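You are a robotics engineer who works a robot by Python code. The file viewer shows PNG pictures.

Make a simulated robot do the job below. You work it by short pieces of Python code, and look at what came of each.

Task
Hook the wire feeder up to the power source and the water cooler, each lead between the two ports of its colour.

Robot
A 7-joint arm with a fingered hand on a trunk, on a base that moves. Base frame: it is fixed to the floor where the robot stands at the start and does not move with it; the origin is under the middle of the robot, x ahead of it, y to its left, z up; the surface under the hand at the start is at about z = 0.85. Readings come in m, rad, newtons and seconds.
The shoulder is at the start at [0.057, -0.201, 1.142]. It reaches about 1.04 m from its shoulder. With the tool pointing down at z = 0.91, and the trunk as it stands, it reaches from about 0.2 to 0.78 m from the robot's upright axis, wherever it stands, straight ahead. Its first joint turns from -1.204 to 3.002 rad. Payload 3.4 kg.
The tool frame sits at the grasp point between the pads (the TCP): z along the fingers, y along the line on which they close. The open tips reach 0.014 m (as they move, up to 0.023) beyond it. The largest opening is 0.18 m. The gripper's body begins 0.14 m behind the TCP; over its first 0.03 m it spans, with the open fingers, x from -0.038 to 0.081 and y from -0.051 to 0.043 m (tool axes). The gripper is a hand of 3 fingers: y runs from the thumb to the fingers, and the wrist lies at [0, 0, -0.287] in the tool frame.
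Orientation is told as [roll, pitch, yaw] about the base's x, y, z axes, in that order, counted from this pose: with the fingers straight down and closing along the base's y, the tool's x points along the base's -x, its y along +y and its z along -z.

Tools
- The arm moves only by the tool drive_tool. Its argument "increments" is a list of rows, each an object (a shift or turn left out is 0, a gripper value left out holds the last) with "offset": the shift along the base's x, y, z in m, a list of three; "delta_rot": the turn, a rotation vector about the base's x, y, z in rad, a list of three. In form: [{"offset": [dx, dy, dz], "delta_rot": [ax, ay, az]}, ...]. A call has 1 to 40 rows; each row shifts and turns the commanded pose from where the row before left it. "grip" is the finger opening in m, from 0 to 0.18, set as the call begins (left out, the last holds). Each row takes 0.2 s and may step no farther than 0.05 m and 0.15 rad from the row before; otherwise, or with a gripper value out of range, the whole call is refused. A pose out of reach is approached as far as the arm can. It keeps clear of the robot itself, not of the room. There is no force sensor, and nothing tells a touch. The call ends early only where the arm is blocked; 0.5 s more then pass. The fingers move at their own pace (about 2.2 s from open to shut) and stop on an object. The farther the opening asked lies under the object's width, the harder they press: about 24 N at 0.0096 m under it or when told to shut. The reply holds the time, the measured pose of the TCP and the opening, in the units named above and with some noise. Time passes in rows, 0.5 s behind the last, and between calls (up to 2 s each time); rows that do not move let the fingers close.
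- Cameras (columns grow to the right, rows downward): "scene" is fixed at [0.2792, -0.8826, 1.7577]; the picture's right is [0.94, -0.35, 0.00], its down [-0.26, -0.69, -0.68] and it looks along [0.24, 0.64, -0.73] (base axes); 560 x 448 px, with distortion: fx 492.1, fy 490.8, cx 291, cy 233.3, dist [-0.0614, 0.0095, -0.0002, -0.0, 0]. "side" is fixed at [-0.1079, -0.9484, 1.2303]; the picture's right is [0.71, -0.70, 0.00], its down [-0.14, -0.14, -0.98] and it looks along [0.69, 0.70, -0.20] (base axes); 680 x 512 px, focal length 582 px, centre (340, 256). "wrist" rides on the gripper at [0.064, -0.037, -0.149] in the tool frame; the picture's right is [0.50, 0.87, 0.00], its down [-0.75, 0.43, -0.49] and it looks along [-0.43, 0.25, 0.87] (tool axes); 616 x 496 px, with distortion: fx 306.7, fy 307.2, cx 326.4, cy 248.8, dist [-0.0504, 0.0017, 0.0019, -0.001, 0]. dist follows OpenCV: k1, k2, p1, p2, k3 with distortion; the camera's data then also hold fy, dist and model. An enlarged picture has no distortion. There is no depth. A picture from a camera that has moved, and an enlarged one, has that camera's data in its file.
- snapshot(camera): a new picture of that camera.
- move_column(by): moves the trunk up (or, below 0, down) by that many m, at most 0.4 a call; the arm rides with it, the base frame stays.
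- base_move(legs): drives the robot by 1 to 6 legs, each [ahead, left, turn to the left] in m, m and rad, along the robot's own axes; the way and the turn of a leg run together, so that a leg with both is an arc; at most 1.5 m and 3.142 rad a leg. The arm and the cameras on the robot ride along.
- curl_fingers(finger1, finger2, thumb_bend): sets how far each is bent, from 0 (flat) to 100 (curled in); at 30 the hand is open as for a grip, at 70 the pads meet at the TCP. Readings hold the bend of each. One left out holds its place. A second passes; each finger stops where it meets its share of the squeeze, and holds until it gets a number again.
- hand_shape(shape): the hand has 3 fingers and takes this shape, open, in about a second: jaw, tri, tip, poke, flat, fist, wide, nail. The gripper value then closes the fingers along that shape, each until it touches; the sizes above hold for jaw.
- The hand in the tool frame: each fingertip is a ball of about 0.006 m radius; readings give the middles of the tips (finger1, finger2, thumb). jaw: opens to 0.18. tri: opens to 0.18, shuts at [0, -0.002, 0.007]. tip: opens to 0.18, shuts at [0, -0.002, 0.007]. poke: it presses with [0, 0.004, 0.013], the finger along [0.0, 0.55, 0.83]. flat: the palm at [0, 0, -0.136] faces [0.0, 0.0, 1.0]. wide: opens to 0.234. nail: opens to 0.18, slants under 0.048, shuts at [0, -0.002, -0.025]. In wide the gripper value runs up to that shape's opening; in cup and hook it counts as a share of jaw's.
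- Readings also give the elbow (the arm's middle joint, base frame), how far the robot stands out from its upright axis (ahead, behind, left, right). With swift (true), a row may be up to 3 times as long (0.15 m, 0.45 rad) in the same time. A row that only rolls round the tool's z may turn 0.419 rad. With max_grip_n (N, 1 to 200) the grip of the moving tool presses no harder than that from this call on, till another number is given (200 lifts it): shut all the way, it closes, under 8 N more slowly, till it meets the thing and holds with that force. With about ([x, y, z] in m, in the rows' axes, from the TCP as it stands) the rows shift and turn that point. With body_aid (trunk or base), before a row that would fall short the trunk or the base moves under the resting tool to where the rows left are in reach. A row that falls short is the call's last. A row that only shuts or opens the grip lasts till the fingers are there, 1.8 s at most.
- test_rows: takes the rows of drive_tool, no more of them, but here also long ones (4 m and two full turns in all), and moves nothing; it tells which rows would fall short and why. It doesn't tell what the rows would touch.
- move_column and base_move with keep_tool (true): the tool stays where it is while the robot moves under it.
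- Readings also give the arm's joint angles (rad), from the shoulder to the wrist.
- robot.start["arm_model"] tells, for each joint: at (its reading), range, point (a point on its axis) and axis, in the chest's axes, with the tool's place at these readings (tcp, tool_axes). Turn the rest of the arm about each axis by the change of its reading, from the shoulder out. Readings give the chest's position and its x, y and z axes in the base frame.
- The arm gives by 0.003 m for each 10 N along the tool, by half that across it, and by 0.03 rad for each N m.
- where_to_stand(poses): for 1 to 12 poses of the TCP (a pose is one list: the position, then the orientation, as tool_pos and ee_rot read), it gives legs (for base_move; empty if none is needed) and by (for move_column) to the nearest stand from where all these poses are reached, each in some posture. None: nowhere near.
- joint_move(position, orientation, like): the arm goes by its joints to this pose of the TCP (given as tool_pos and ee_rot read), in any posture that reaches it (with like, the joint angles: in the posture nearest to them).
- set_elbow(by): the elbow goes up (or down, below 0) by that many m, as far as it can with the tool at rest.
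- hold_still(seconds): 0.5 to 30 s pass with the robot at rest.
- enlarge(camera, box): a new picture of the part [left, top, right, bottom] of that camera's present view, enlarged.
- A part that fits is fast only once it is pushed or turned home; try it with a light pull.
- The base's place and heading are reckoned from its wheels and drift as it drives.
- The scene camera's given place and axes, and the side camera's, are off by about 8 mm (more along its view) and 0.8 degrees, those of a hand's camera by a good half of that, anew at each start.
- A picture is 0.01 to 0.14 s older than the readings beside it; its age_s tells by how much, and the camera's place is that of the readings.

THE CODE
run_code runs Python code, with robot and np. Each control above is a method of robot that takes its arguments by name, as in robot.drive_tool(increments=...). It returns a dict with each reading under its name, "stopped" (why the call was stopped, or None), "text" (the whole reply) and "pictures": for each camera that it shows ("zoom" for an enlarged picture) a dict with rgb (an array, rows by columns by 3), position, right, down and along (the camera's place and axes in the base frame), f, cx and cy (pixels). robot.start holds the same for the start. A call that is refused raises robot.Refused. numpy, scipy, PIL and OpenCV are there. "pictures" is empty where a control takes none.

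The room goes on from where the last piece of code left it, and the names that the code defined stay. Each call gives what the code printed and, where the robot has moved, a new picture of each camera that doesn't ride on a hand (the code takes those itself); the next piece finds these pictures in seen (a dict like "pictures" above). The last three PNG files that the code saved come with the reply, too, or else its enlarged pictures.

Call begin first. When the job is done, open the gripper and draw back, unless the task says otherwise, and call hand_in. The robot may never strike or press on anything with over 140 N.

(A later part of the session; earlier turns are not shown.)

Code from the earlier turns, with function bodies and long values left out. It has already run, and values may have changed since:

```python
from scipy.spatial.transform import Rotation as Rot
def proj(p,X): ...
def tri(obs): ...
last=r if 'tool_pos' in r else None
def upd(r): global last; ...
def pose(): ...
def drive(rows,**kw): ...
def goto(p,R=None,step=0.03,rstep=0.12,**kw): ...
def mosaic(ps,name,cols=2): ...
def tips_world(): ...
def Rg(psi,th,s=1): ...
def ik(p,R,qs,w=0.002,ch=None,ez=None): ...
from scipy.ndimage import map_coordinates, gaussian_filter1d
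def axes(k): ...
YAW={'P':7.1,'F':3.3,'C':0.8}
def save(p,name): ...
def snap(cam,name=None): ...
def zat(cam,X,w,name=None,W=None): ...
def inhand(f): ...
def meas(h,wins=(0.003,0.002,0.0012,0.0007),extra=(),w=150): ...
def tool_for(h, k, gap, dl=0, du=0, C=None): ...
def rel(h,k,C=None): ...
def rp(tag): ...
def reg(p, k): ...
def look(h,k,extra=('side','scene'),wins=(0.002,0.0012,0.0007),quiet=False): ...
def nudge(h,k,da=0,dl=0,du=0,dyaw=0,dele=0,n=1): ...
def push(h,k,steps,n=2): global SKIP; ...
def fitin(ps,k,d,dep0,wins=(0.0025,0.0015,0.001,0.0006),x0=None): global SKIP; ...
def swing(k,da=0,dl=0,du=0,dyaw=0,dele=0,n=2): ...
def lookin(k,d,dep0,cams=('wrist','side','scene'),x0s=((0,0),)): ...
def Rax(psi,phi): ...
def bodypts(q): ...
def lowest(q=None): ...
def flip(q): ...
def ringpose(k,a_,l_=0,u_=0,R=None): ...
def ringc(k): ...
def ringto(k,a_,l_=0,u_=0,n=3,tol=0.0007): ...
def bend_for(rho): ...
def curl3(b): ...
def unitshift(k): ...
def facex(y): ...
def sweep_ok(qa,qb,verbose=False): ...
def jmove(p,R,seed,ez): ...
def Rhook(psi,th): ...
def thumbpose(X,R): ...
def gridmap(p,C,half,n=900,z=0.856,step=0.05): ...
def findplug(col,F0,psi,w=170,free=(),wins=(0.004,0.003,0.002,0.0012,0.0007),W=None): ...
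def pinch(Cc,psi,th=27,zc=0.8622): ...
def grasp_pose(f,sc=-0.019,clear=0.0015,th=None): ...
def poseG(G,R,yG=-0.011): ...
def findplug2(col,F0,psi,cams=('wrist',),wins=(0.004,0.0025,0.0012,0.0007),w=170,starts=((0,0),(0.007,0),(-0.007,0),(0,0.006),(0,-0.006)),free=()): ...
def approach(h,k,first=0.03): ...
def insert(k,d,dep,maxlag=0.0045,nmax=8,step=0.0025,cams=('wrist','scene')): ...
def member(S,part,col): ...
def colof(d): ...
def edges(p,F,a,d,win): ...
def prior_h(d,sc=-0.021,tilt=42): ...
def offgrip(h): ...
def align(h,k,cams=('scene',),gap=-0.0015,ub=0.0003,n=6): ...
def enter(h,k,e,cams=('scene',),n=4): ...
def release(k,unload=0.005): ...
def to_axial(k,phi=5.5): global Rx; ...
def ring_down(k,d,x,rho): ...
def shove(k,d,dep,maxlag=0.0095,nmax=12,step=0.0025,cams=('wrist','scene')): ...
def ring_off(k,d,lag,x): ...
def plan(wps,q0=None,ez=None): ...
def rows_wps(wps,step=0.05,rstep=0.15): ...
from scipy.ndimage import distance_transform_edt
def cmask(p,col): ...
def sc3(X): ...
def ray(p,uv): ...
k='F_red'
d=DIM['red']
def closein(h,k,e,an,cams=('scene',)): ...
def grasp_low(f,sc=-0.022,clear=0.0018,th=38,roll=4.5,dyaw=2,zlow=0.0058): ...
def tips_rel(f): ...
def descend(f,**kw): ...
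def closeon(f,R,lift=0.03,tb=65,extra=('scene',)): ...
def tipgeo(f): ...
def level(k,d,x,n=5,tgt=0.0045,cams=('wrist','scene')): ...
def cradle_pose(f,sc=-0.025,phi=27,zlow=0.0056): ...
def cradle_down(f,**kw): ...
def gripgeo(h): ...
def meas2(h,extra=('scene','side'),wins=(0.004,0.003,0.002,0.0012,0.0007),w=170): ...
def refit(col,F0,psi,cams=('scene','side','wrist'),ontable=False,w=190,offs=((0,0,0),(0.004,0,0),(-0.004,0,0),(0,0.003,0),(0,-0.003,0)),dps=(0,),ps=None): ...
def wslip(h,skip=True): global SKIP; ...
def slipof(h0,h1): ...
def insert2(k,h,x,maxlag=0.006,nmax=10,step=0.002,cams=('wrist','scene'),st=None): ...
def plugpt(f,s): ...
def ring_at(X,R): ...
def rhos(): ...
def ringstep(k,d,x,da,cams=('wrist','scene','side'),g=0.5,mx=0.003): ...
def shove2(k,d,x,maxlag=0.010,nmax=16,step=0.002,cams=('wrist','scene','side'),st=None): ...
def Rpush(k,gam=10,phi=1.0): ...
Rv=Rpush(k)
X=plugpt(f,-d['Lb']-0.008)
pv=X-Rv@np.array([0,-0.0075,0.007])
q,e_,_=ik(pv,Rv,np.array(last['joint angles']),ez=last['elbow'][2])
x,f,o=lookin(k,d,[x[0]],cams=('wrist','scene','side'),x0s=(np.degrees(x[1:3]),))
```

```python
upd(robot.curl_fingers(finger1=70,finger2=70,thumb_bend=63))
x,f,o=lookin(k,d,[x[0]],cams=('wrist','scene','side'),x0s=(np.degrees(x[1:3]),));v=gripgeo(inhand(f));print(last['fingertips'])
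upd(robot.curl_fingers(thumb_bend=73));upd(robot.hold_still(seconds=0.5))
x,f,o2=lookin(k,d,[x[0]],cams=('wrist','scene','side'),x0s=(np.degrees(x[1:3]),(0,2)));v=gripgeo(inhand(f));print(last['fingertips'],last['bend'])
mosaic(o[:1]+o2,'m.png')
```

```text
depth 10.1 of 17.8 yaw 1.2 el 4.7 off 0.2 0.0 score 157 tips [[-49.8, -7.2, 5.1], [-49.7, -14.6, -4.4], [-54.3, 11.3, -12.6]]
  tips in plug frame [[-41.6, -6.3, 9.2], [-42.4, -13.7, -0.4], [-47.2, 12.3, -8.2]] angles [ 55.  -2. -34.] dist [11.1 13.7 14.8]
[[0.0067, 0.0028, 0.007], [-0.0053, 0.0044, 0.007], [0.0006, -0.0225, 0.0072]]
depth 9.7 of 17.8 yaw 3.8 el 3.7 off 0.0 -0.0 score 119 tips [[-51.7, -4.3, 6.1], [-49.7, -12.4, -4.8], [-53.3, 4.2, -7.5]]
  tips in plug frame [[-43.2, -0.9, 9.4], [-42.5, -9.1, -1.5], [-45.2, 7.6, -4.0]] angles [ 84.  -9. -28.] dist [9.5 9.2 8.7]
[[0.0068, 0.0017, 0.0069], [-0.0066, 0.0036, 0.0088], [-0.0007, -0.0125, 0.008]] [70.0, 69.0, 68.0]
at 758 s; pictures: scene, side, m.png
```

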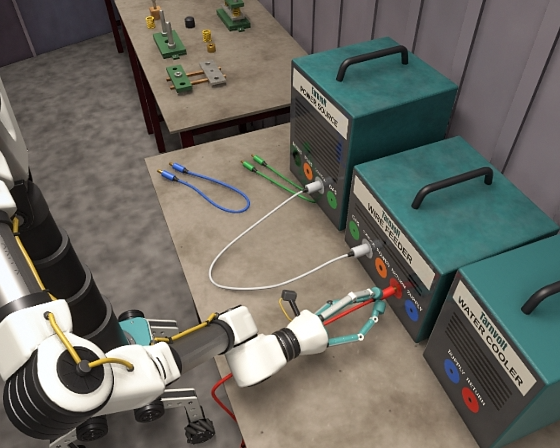

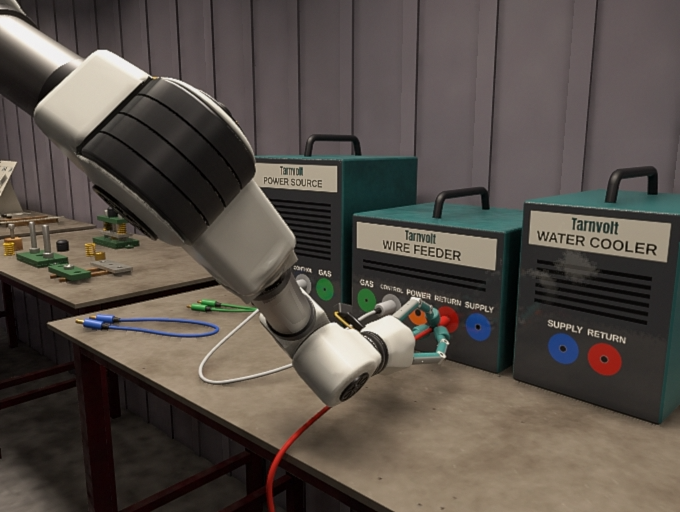

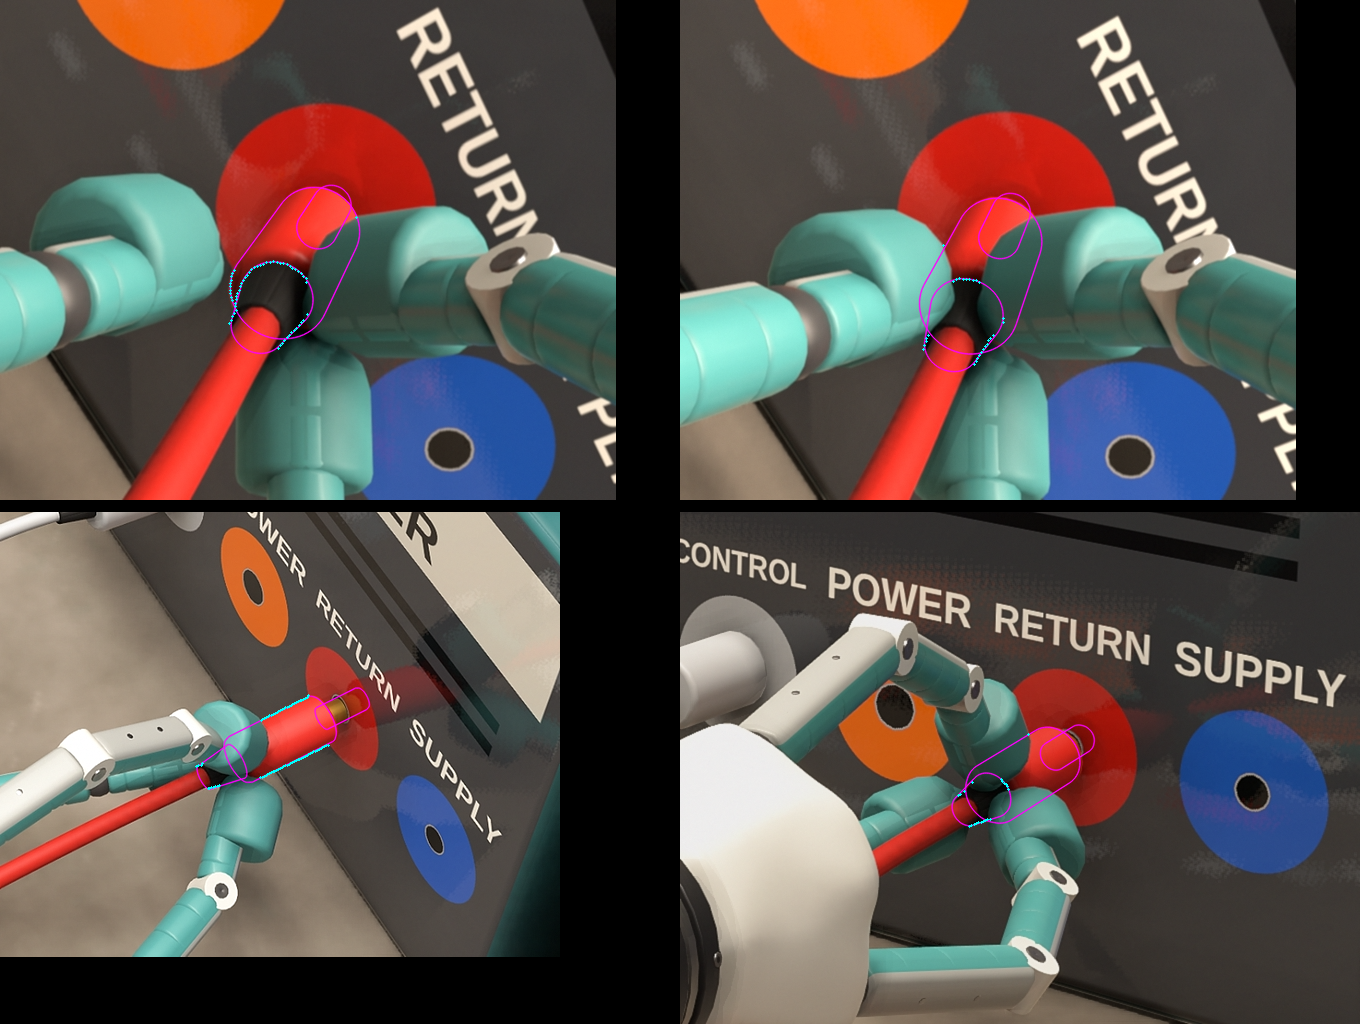

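```python
swing(k,da=0.001,dyaw=-np.radians(3.3),dele=-np.radians(3.2),n=3)
x,f,o=lookin(k,d,[x[0]],cams=('wrist','scene','side'),x0s=((0,0),(2,2)));v=gripgeo(inhand(f))
def shove3(k,d,x,maxlag=0.010,nmax=16,step=0.002,cams=('wrist','scene','side'),st=None,corr=0.4):
    A,l,u=axes(k)
    if st is None: st=dict(tot=0,p0=pose()[0],d0=x[0],cl=0,cu=0)
    home=0;db=lambda v:np.sign(v)*max(abs(v)-0.02,0)
    for i in range(nmax):
        arm=d['Lp']-x[0]+d['Lb']+0.005
        dl=np.clip(st['cl']+np.clip(corr*db(x[1])*arm,-.0008,.0008),-.002,.002)-st['cl'];du=np.clip(st['cu']+np.clip(corr*db(x[2])*arm,-.0008,.0008),-.002,.002)-st['cu'];st['cl']+=dl;st['cu']+=du
        r=swing(k,da=step,dl=dl,du=du,n=2);st['tot']+=step
        x,f,o=lookin(k,d,[x[0],min(x[0]+step,d['Lp']),min(x[0]+2*step,d['Lp'])],cams=cams,x0s=(np.degrees(x[1:3])*0.7,));v=gripgeo(inhand(f))
        st['lag']=st['tot']-A@(pose()[0]-st['p0']);st['lag2']=st['tot']-(x[0]-st['d0'])
        print('      cmd %.1f armlag %.1f total lag %.1f'%(st['tot']*1e3,st['lag']*1e3,st['lag2']*1e3),np.round(np.array(last['fingertips'])*1000).astype(int).tolist())
        home+=x[0]>d['Lp']-0.0008
        if r['stopped'] or st['lag']>maxlag or np.hypot(v[:,1],v[:,2]).max()>d['r']*1000+5.5 or abs(x[1:3]).max()>0.09 or home>=2: break
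    return x,o,st
x,o,st=shove3(k,d,x,maxlag=0.008,nmax=10)
mosaic(o,'m.png')
```

```text
depth 9.8 of 17.8 yaw 0.5 el 1.1 off -0.1 -0.0 score 113 tips [[-49.7, -2.8, 8.2], [-50.1, -10.8, -3.9], [-51.9, 5.3, -5.1]]
  tips in plug frame [[-41.6, -2.2, 9.2], [-42.3, -10.2, -2.8], [-44.0, 5.9, -4.0]] angles [ 76. -15. -34.] dist [ 9.5 10.6  7.1]
depth 9.7 of 17.8 yaw -0.2 el 0.4 off -0.0 0.0 score 111 tips [[-50.0, -2.3, 9.8], [-50.4, -10.2, -2.3], [-52.1, 5.8, -3.5]]
  tips in plug frame [[-41.8, -2.4, 10.2], [-42.3, -10.4, -1.9], [-44.1, 5.7, -3.1]] angles [ 76. -10. -29.] dist [10.4 10.6  6.4]
      cmd 2.0 armlag 2.3 total lag 2.1 [[7, 1, 7], [-8, 2, 8], [-1, -12, 8]]
depth 10.5 of 17.8 yaw -0.5 el 1.3 off 0.0 0.0 score 111 tips [[-49.6, -1.9, 7.7], [-49.9, -11.6, -3.5], [-51.8, 7.7, -4.8]]
  tips in plug frame [[-42.1, -2.4, 8.9], [-42.6, -12.1, -2.3], [-44.7, 7.3, -3.6]] angles [ 75. -11. -26.] dist [ 9.2 12.3  8.1]
      cmd 4.0 armlag 3.7 total lag 3.3 [[7, 1, 7], [-8, 4, 8], [0, -14, 8]]
depth 12.6 of 17.8 yaw 1.9 el 0.6 off -0.0 -0.0 score 112 tips [[-45.1, -5.5, 10.0], [-48.9, -12.1, -1.5], [-50.3, 5.1, -2.6]]
  tips in plug frame [[-39.9, -4.0, 10.5], [-44.0, -10.4, -1.0], [-44.9, 6.8, -2.1]] angles [ 69.  -5. -17.] dist [11.2 10.5  7.1]
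      cmd 6.0 armlag 4.5 total lag 3.3 [[6, 8, 9], [-7, 7, 7], [0, -8, 7]]
depth 12.1 of 17.8 yaw 1.2 el 1.2 off 0.1 0.0 score 110 tips [[-45.3, -2.9, 10.3], [-45.7, -12.8, -0.6], [-49.7, 6.8, -2.9]]
  tips in plug frame [[-39.3, -2.0, 11.3], [-40.2, -11.9, 0.4], [-43.9, 7.8, -1.8]] angles [ 80.   2. -13.] dist [11.4 11.9  8. ]
      cmd 8.0 armlag 4.7 total lag 5.8 [[7, 5, 8], [-8, 8, 8], [0, -11, 7]]
depth 12.6 of 17.8 yaw 1.5 el 0.8 off -0.2 -0.1 score 124 tips [[-47.2, 4.5, 6.9], [-45.7, -12.6, -4.1], [-46.1, 6.4, -5.4]]
  tips in plug frame [[-41.8, 5.9, 7.7], [-40.9, -11.2, -3.4], [-40.8, 7.8, -4.7]] angles [ 52. -17. -31.] dist [ 9.7 11.7  9. ]
      cmd 10.0 armlag 5.3 total lag 7.2 [[10, -4, 6], [-8, 6, 7], [0, -11, 9]]
depth 13.6 of 17.8 yaw 1.5 el 0.7 off -0.2 -0.0 score 138 tips [[-41.1, -15.3, 10.3], [-45.9, -11.6, -3.1], [-45.7, 6.2, -4.5]]
  tips in plug frame [[-37.1, -14.0, 10.8], [-42.0, -10.2, -2.5], [-41.4, 7.6, -3.9]] angles [ 38. -14. -27.] dist [17.7 10.5  8.6]
      cmd 12.0 armlag 6.9 total lag 8.3 [[2, 15, 9], [-8, 5, 7], [0, -11, 9]]
at 765 s; pictures: scene, side, m.png
```

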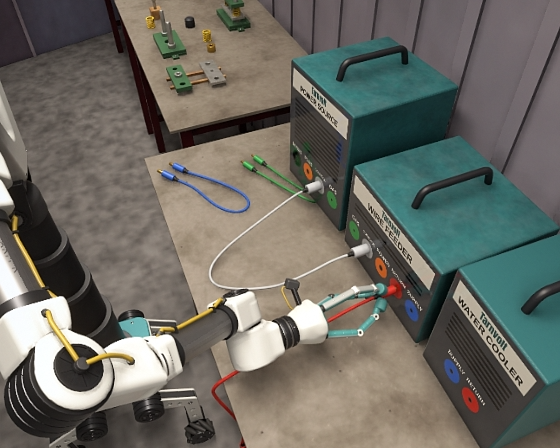

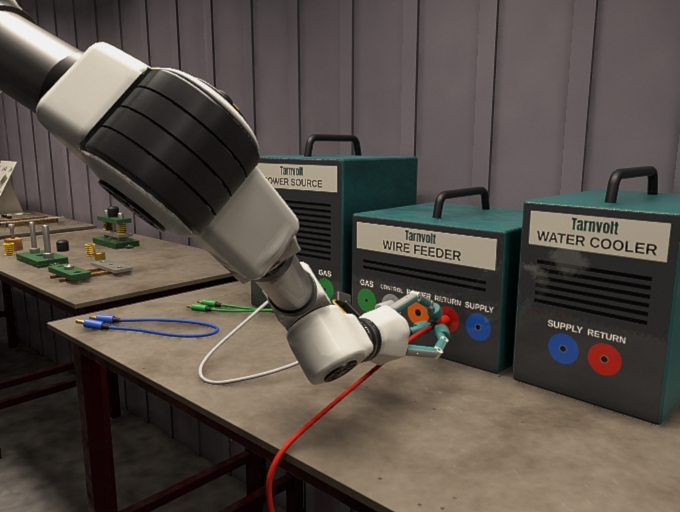

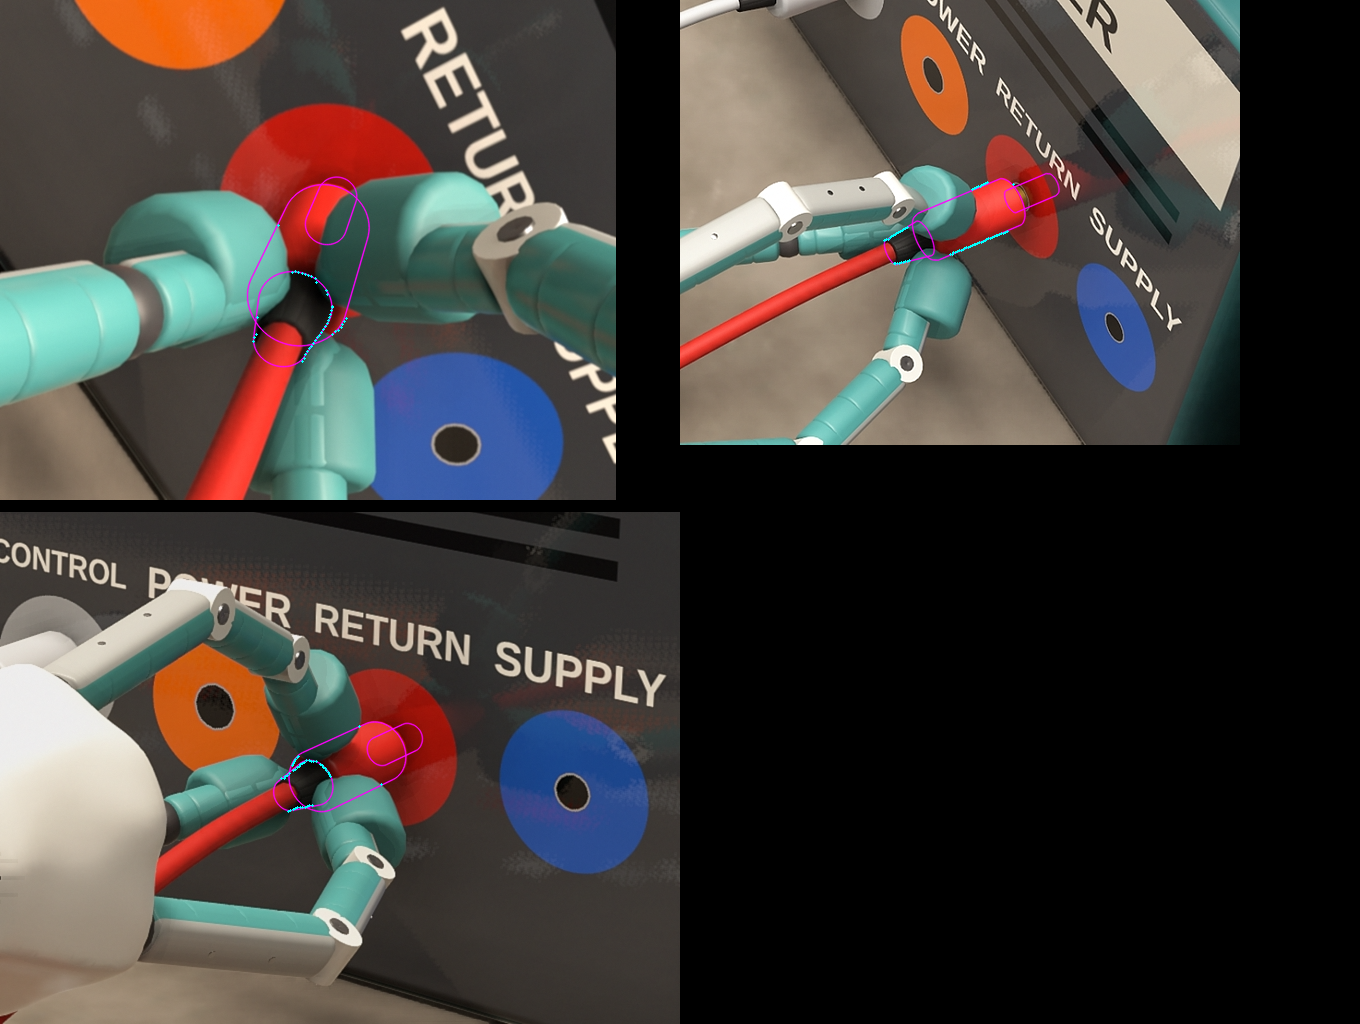

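```python
def shove4(k,d,x,st,maxlag=0.012,nmax=8,step=0.002,cams=('wrist','scene','side')):
    A,l,u=axes(k);home=0
    for i in range(nmax):
        r=swing(k,da=step,n=1);st['tot']+=step
        x,f,o=lookin(k,d,[x[0],min(x[0]+step,d['Lp']),min(x[0]+2*step,d['Lp'])],cams=cams,x0s=(np.degrees(x[1:3])*0.7,));v=gripgeo(inhand(f))
        st['lag']=st['tot']-A@(pose()[0]-st['p0']);st['lag2']=st['tot']-(x[0]-st['d0'])
        print('      cmd %.1f armlag %.1f total lag %.1f'%(st['tot']*1e3,st['lag']*1e3,st['lag2']*1e3),np.round(np.array(last['fingertips'])*1000).astype(int).tolist())
        home+=x[0]>d['Lp']-0.0008
        if r['stopped'] or st['lag']>maxlag or v[2,0]>-d['Lb']*1000+1 or abs(x[1:3]).max()>0.09 or home>=2: break
    return x,o,st
x,o,st=shove4(k,d,x,st,maxlag=0.011)
mosaic(o,'m.png')
```

```text
depth 16.3 of 17.8 yaw 1.7 el -0.4 off -0.2 -0.1 score 121 tips [[-43.8, 8.1, 5.2], [-40.3, -11.5, -3.8], [-43.2, 5.7, -7.5]]
  tips in plug frame [[-42.1, 9.7, 5.0], [-39.1, -10.1, -4.0], [-41.4, 7.2, -7.6]] angles [ 27. -21. -47.] dist [10.9 10.8 10.5]
      cmd 14.0 armlag 5.9 total lag 7.6 [[12, -9, 6], [-6, 5, 9], [-1, -12, 9]]
depth 17.5 of 17.8 yaw 1.8 el -1.3 off -0.1 -0.1 score 162 tips [[-38.8, 7.6, 7.4], [-42.1, 2.2, -10.7], [-41.9, 8.8, -2.8]]
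  tips in plug frame [[-38.4, 8.9, 6.6], [-41.4, 3.6, -11.5], [-41.3, 10.2, -3.6]] angles [ 37. -72. -19.] dist [11.1 12.  10.8]
      cmd 16.0 armlag 5.5 total lag 8.4 [[8, 2, 8], [-10, -3, 7], [0, -5, 6]]
depth 17.3 of 17.8 yaw 2.0 el -0.8 off -0.2 -0.1 score 142 tips [[-39.1, 6.7, 7.9], [-41.9, 2.5, -9.4], [-42.3, 7.6, -2.4]]
  tips in plug frame [[-38.5, 8.2, 7.5], [-41.1, 4.1, -9.9], [-41.5, 9.2, -3.0]] angles [ 42. -68. -18.] dist [11.1 10.7  9.7]
      cmd 18.0 armlag 7.5 total lag 10.5 [[9, 2, 7], [-9, -3, 7], [0, -4, 6]]
at 769 s; pictures: scene, side, m.png
```

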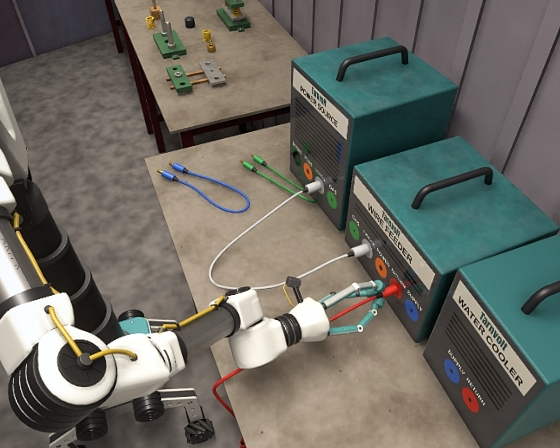

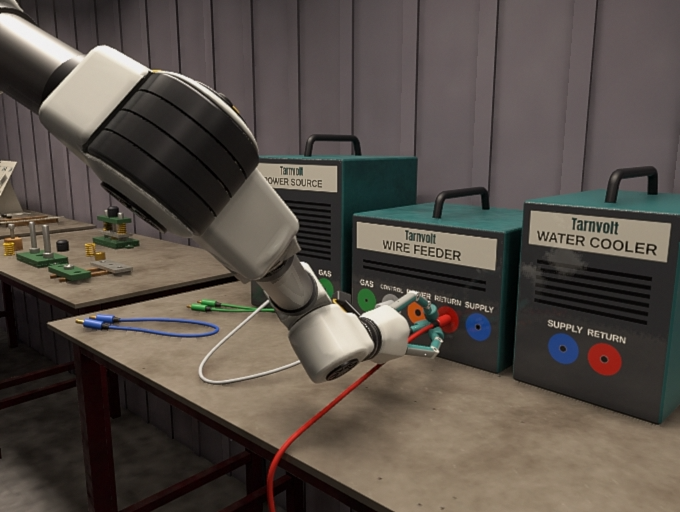

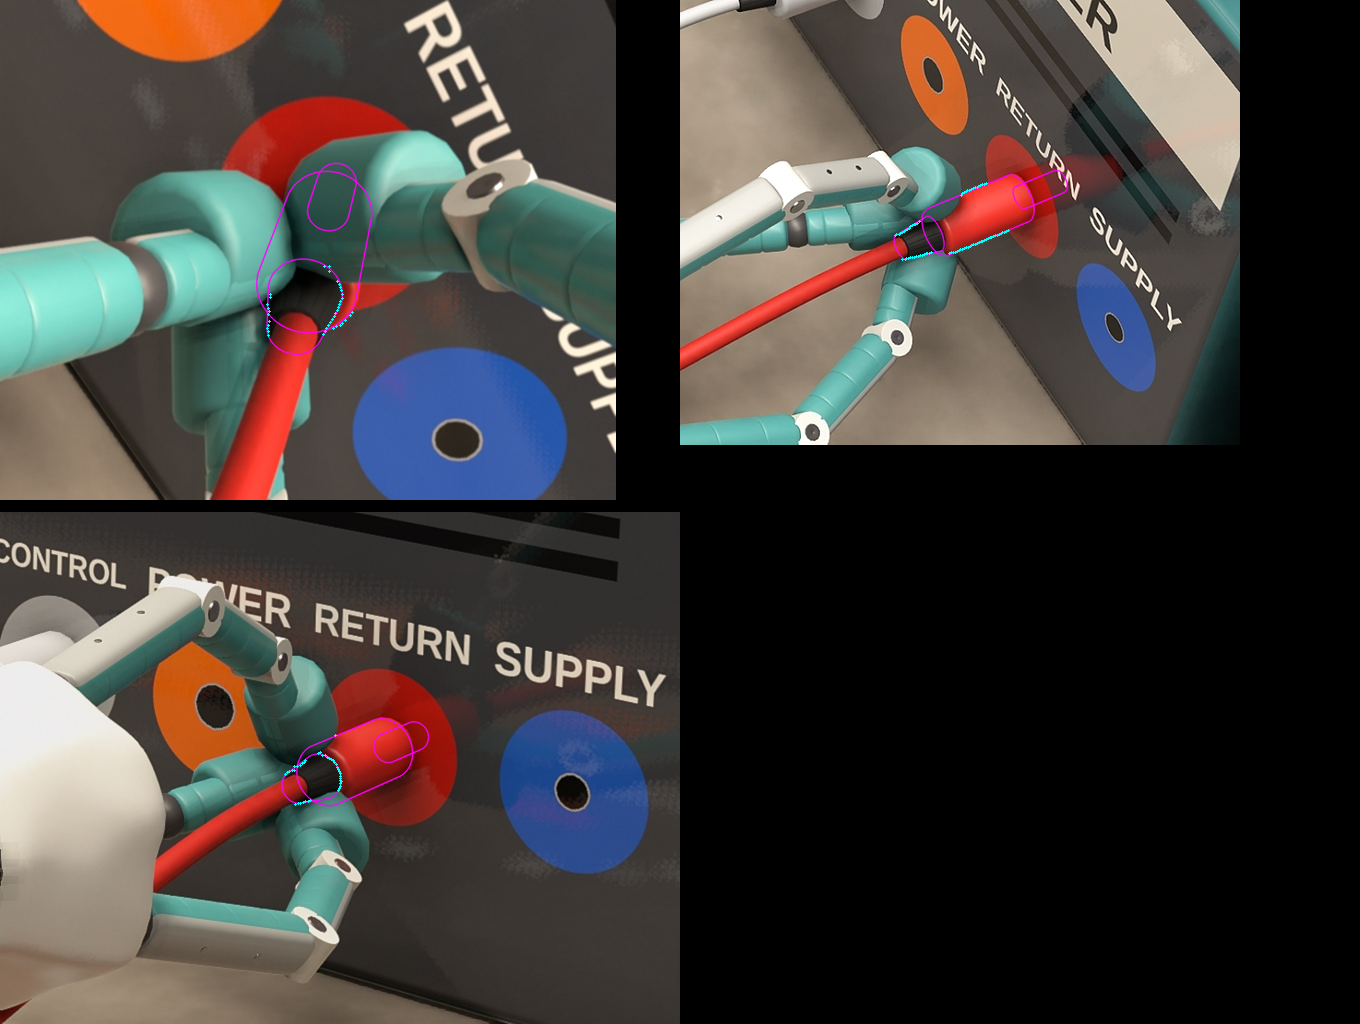

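```python
def push_off(k,d,lag):
    A,l,u=axes(k)
    swing(k,da=-max(lag,0)-0.001,n=3);curl3(62)
    swing(k,da=-0.012,n=2)
    drive([{'offset':(-0.003*A+0.012*u).tolist()}]*5)
    x,f,o=lookin(k,d,[d['Lp']-0.002,d['Lp']-0.0005],cams=('scene','side'));print('unit shift',unitshift(k))
    return x,o
x,o=push_off(k,d,st['lag']);mosaic(o,'m.png')
```

```text
depth 17.5 of 17.8 yaw 1.0 el 0.7 off 0.2 0.1 score 99 tips [[-64.1, -3.2, 84.6], [-69.0, -24.2, 48.7], [-73.0, 19.0, 49.1]]
unit shift [-0.   0.1 -0. ]
at 773 s; pictures: scene, side, m.png
```

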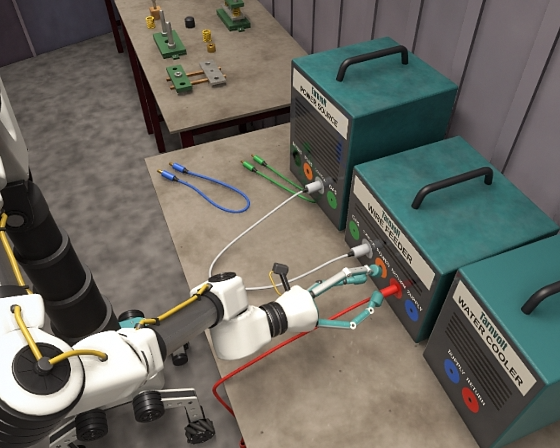

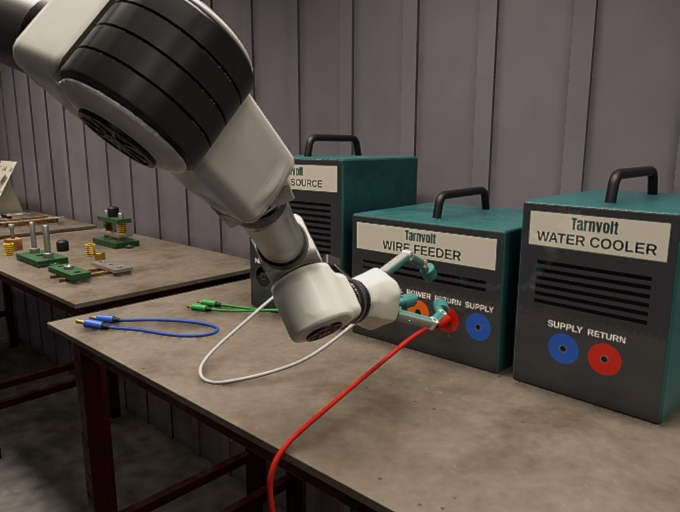

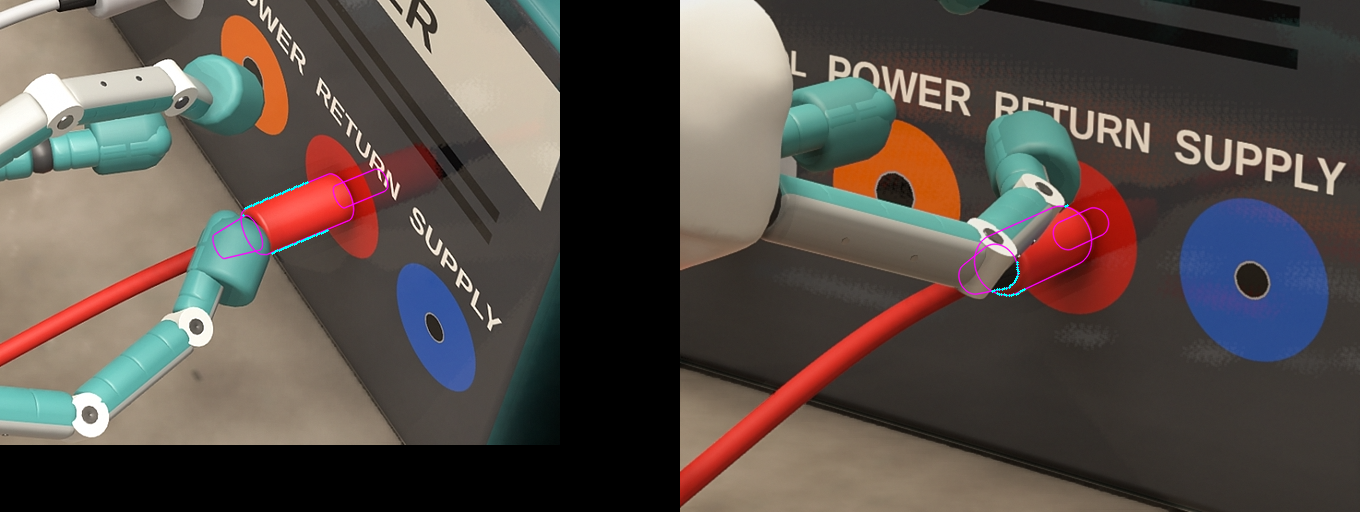

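```python
goto([0.56,-0.41,1.06],None,step=0.02)
jmove([0.55,-0.41,1.06],Rg(8,30),np.array([0.1,1.05,-0.4,2.0,0.7,-1.2,2.1]),1.15)
upd(robot.curl_fingers(finger1=62,finger2=62,thumb_bend=55))
goto([0.20,-0.56,0.98],Rg(30,25));print(last['joint angles'],last['elbow'])
W1=snap('wrist')
goto([0.20,-0.62,0.90],Rg(50,35));print(last['joint angles'],last['elbow'],lowest())
W2=snap('wrist');mosaic([W1,W2],'m.png')
```

```text
at [ 0.5612 -0.4113  1.0619] err [ 0.0012 -0.0013  0.0019] rot err 0.002 open 0.0275
jmove to [ 0.17  0.94 -0.03  2.17  0.9  -1.55  1.93] ik 0.0000 clear table 0.159 faces 0.115
[0.5487, -0.4101, 1.0604] [0.154, 0.935, -0.012, 2.182, 0.901, -1.557, 1.936] [0.0854, -0.5121, 1.1513]
at [ 0.2019 -0.5584  0.9784] err [ 0.0019  0.0016 -0.0016] rot err 0.009 open 0.0412
[-0.777, 0.508, 1.126, 2.251, 1.354, -1.676, 0.789] [-0.1944, -0.4109, 1.1359]
at [ 0.204  -0.6201  0.9009] err [ 0.004  -0.0001  0.0009] rot err 0.003 open 0.0412
[-0.675, 0.668, 1.023, 1.696, 1.531, -1.667, 0.138] [-0.1453, -0.4595, 1.1418] {'elbow': 0.193, 'wrist': 0.218, 'fore': 0.271}
at 785 s; pictures: scene, side, m.png
```

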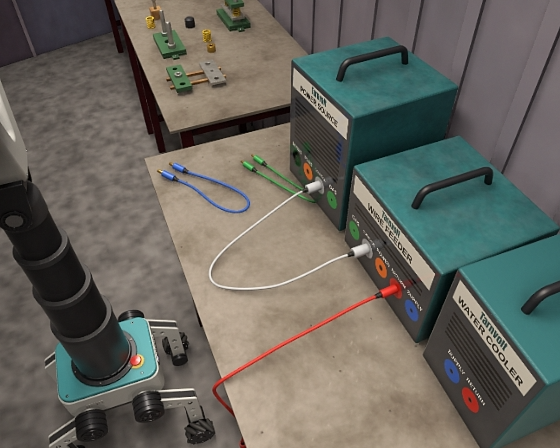

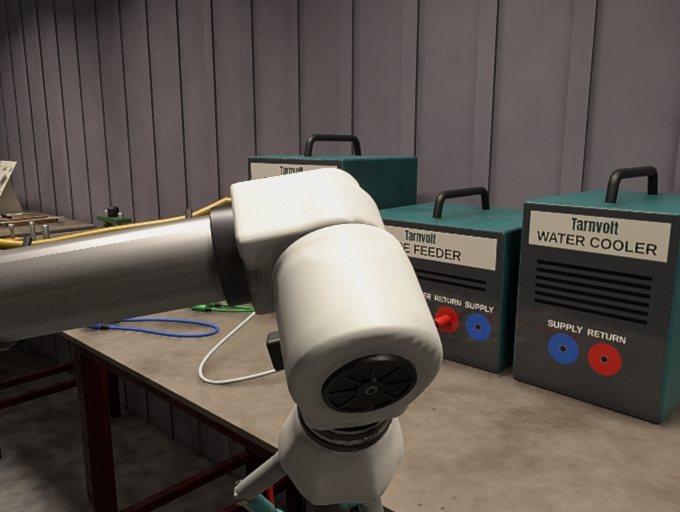

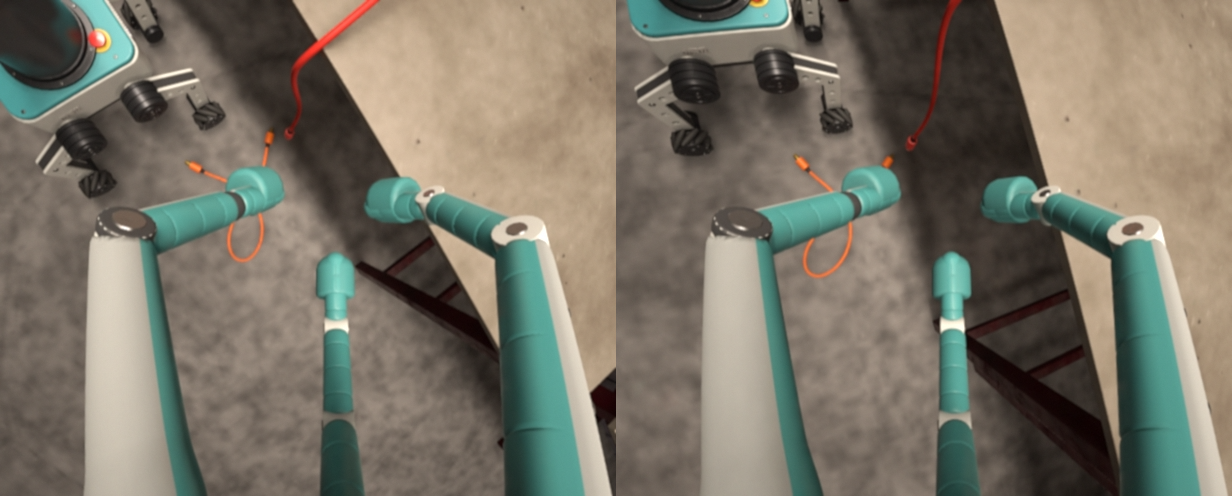

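```python
print(tri([(W1,(290,133)),(W2,(295,143))]))
goto([0.25,-0.55,1.0],Rg(30,20))
goto([0.47,-0.42,1.0],Rg(8,8));print(last['joint angles'],last['elbow'])
upd(robot.set_elbow(by=1.2-last['elbow'][2]));print(last['joint angles'],last['elbow'])
W=snap('wrist');S=snap('scene');T=snap('side')
def trace(ps,col,xs,yr,zr):
    sd=[]
    for p in ps:
        m=member(p['rgb'].astype(float),'body',col);sd.append(distance_transform_edt(m)-distance_transform_edt(~m))
    out=[]
    for xx in xs:
        Y,Z=np.meshgrid(np.arange(*yr,0.001),np.arange(*zr,0.001));X=np.c_[np.full(Y.size,xx),Y.ravel(),Z.ravel()];s=[]
        for p,D in zip(ps,sd):
            uv=proj(p,X);s.append(map_coordinates(D,[uv[:,1]-.5,uv[:,0]-.5],order=1,cval=-1.0))
        s=np.sum(np.maximum(s,-4),0);i=s.argmax();out.append(X[i]);print(X[i].round(3),round(s[i],1))
    return np.array(out)
P=trace([W,S,T],'red',np.arange(0.60,0.33,-0.04),(-0.48,-0.37),(0.85,0.93))
save(W,'w.png')
```

```text
(array([ 0.3203, -0.4178,  0.4359]), [0.0011, 0.0011])
at [ 0.2461 -0.5539  1.0005] err [-0.0039 -0.0039  0.0005] rot err 0.005 open 0.0412
at [ 0.4705 -0.4153  0.9984] err [ 0.0005  0.0047 -0.0016] rot err 0.003 open 0.0412
[0.243, 1.117, -0.262, 2.135, 1.124, -1.681, 2.051] [0.0955, -0.5415, 1.2101]
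[0.243, 1.119, -0.262, 2.135, 1.124, -1.681, 2.051] [0.0955, -0.5415, 1.2101]
[ 0.6   -0.401  0.924] 10.5
[ 0.56  -0.405  0.918] 10.2
[ 0.52  -0.408  0.908] 8.6
[ 0.48  -0.41   0.898] 8.3
[ 0.44  -0.412  0.888] 8.9
[ 0.4   -0.416  0.879] 8.2
[ 0.36  -0.423  0.872] 8.3
at 790 s; pictures: scene, side, w.png
```

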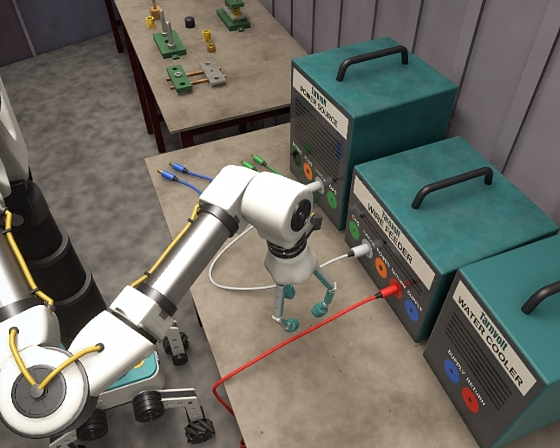

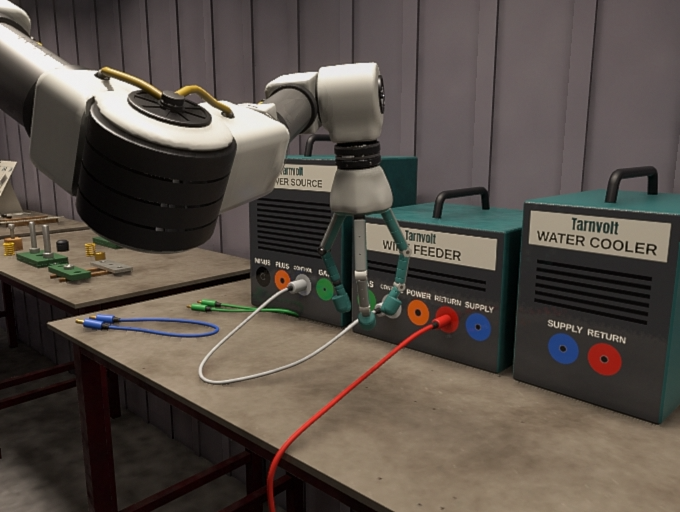

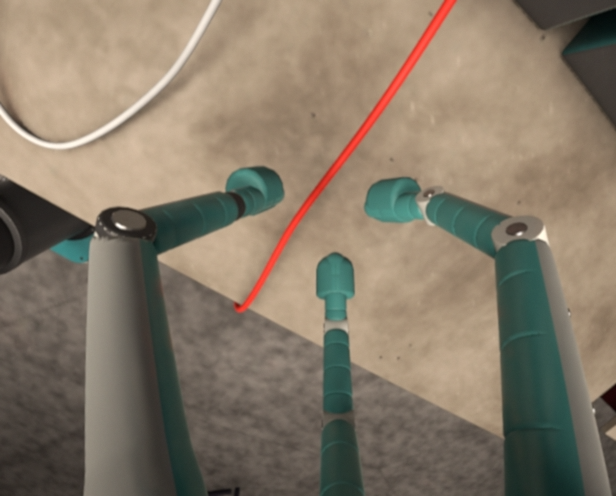

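```python
upd(robot.curl_fingers(finger1=65,finger2=65,thumb_bend=58))
R=Rg(4,3)
goto([0.485,-0.417,0.93],R,step=0.015);goto([0.485,-0.417,0.874],R,step=0.01);print(tips_world())
upd(robot.curl_fingers(finger1=70,finger2=70,thumb_bend=72));print(last['fingertips'],last['bend'])
goto([0.47,-0.415,0.93],R,step=0.01)
i0=snap('wrist');i1=zat('side',pose()[0],170)
goto([0.40,-0.425,0.99],Rg(6,3),step=0.012)
goto([0.31,-0.44,1.05],Rg(8,3),step=0.012)
i2=snap('wrist');print(last['fingertips'],last['joint angles'],last['elbow'])
mosaic([i0,i1,i2],'m.png')
```

```text
at [ 0.4861 -0.4181  0.9306] err [ 0.0011 -0.0011  0.0006] rot err 0.004 open 0.032
at [ 0.4831 -0.4179  0.874 ] err [-0.0019 -0.0009  0.    ] rot err 0.006 open 0.032
[[ 0.4994 -0.4257  0.8664]
 [ 0.4683 -0.4273  0.8654]
 [ 0.4811 -0.3816  0.8668]]
[[0.0057, 0.005, 0.0075], [-0.0057, 0.0045, 0.0068], [0.0004, -0.0049, 0.0061]] [69.0, 69.0, 71.0]
at [ 0.4694 -0.4155  0.9312] err [-0.0006 -0.0005  0.0012] rot err 0.006 open 0.0001
at [ 0.4031 -0.4232  0.9888] err [ 0.0031  0.0018 -0.0012] rot err 0.009 open 0.0
at [ 0.3133 -0.4411  1.0496] err [ 0.0033 -0.0011 -0.0004] rot err 0.006 open 0.0018
[[0.0112, 0.0061, 0.0088], [-0.003, 0.006, 0.0068], [0.0002, -0.0058, 0.0069]] [-0.599, 1.148, 0.672, 2.489, 1.347, -1.819, 2.059] [-0.0362, -0.5602, 1.2413]
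at 801 s; pictures: scene, side, m.png
```

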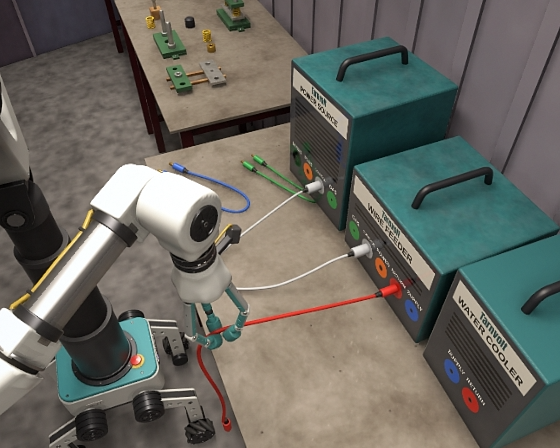

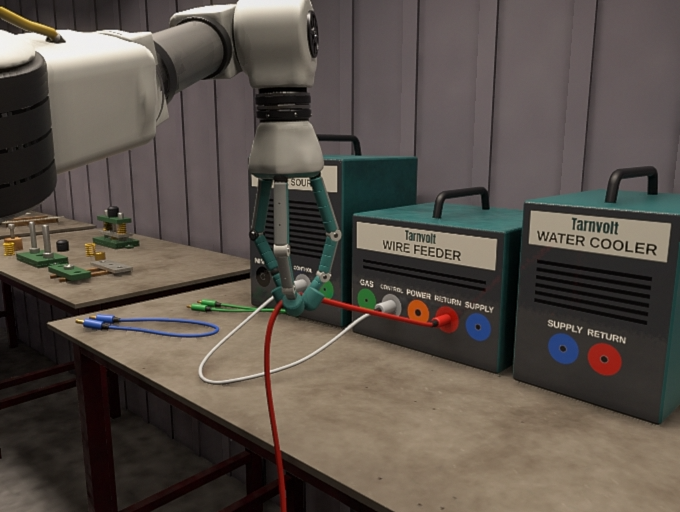

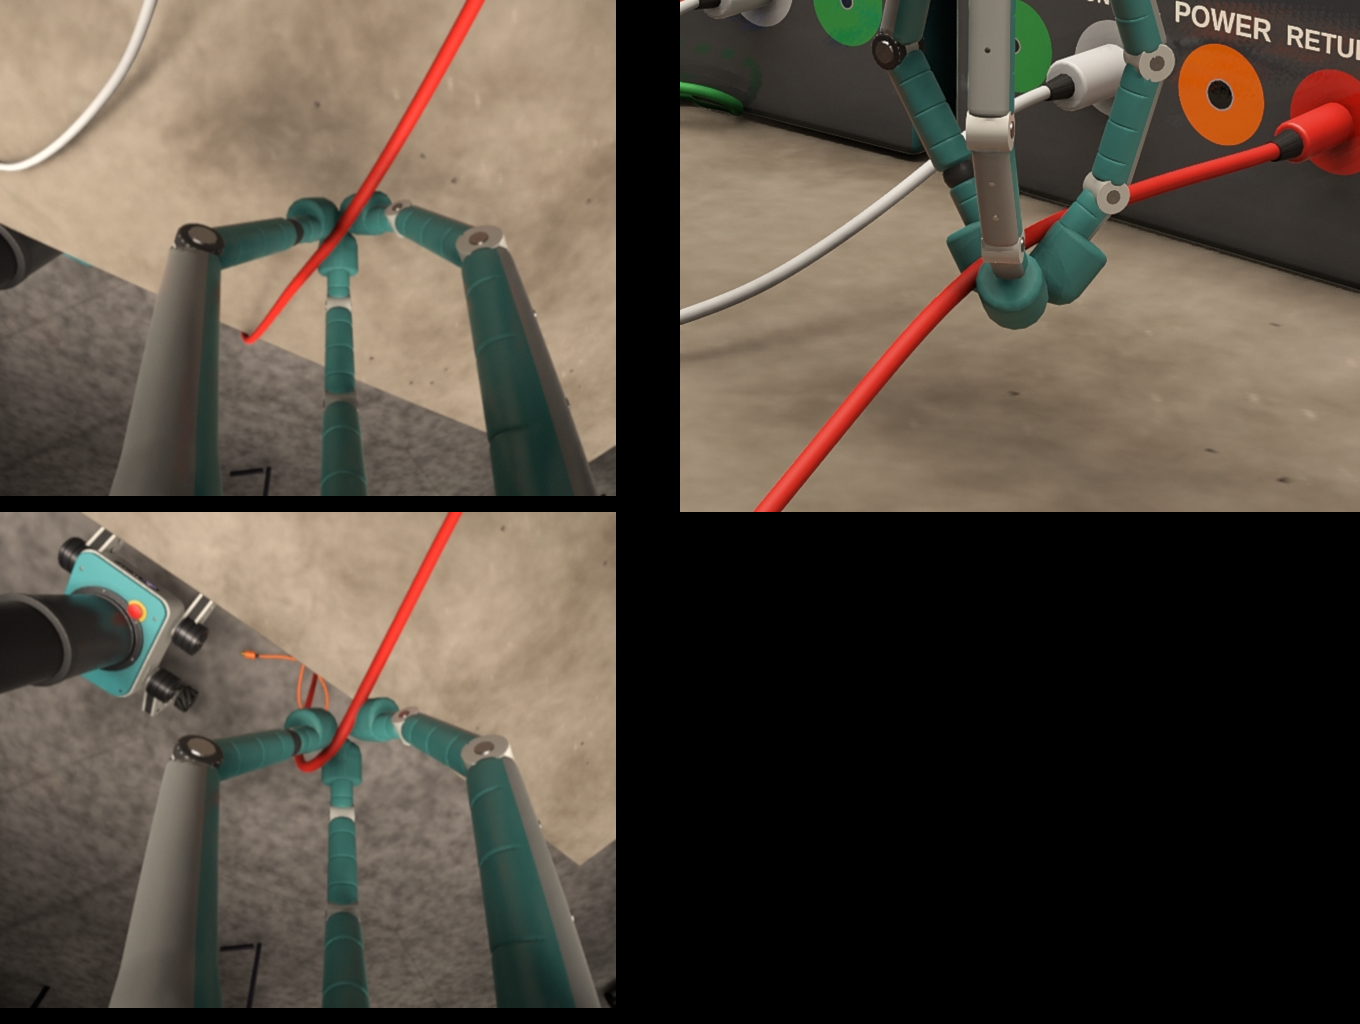

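```python
wps=[([0.30,-0.49,1.12],18,12),([0.29,-0.54,1.20],25,20),([0.30,-0.56,1.26],28,25)]
plan(wps,ez=1.27)
t=robot.test_rows(increments=rows_wps(wps));print(t['text'])
if 'every row' in t['text']:
    for p,psi,th in wps:
        goto(p,Rg(psi,th),step=0.012,rstep=0.05);print(last['fingertips'])
        if last['opening']>0.008: break
save(snap('wrist'),'w.png')
```

```text
[0.3, -0.49, 1.12] 18 12 [-0.93  1.08  1.23  2.45  1.54 -1.74  1.69] 0.0000 elbow [-0.1  -0.56  1.27] wrist [ 0.24 -0.51  1.4 ]
[0.29, -0.54, 1.2] 25 20 [-0.91  1.05  1.51  2.29  1.75 -1.83  1.41] 0.0000 elbow [-0.11 -0.56  1.27] wrist [ 0.2  -0.58  1.47]
[0.3, -0.56, 1.26] 28 25 [-0.75  1.13  1.55  2.15  1.83 -1.94  1.34] 0.0000 elbow [-0.07 -0.57  1.27] wrist [ 0.19 -0.62  1.52]
every row is in reach
fingertips at the last pose, as now bent (base frame): [[0.308, -0.56, 1.256], [0.297, -0.565, 1.252], [0.294, -0.554, 1.253]]
at [ 0.2935 -0.4908  1.1197] err [-0.0065 -0.0008 -0.0003] rot err 0.004 open 0.0
[[0.0068, 0.0046, 0.0079], [-0.0053, 0.0048, 0.0072], [0.0001, -0.0043, 0.0065]]
at [ 0.2907 -0.5418  1.2027] err [ 0.0007 -0.0018  0.0027] rot err 0.003 open 0.0
[[0.0068, 0.0046, 0.0079], [-0.0053, 0.0048, 0.0072], [0.0001, -0.0043, 0.0065]]
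at [ 0.2979 -0.5585  1.2559] err [-0.0021  0.0015 -0.0041] rot err 0.006 open 0.0
[[0.0068, 0.0046, 0.0079], [-0.0053, 0.0048, 0.0072], [0.0001, -0.0043, 0.0065]]
at 809 s; pictures: scene, side, w.png
```

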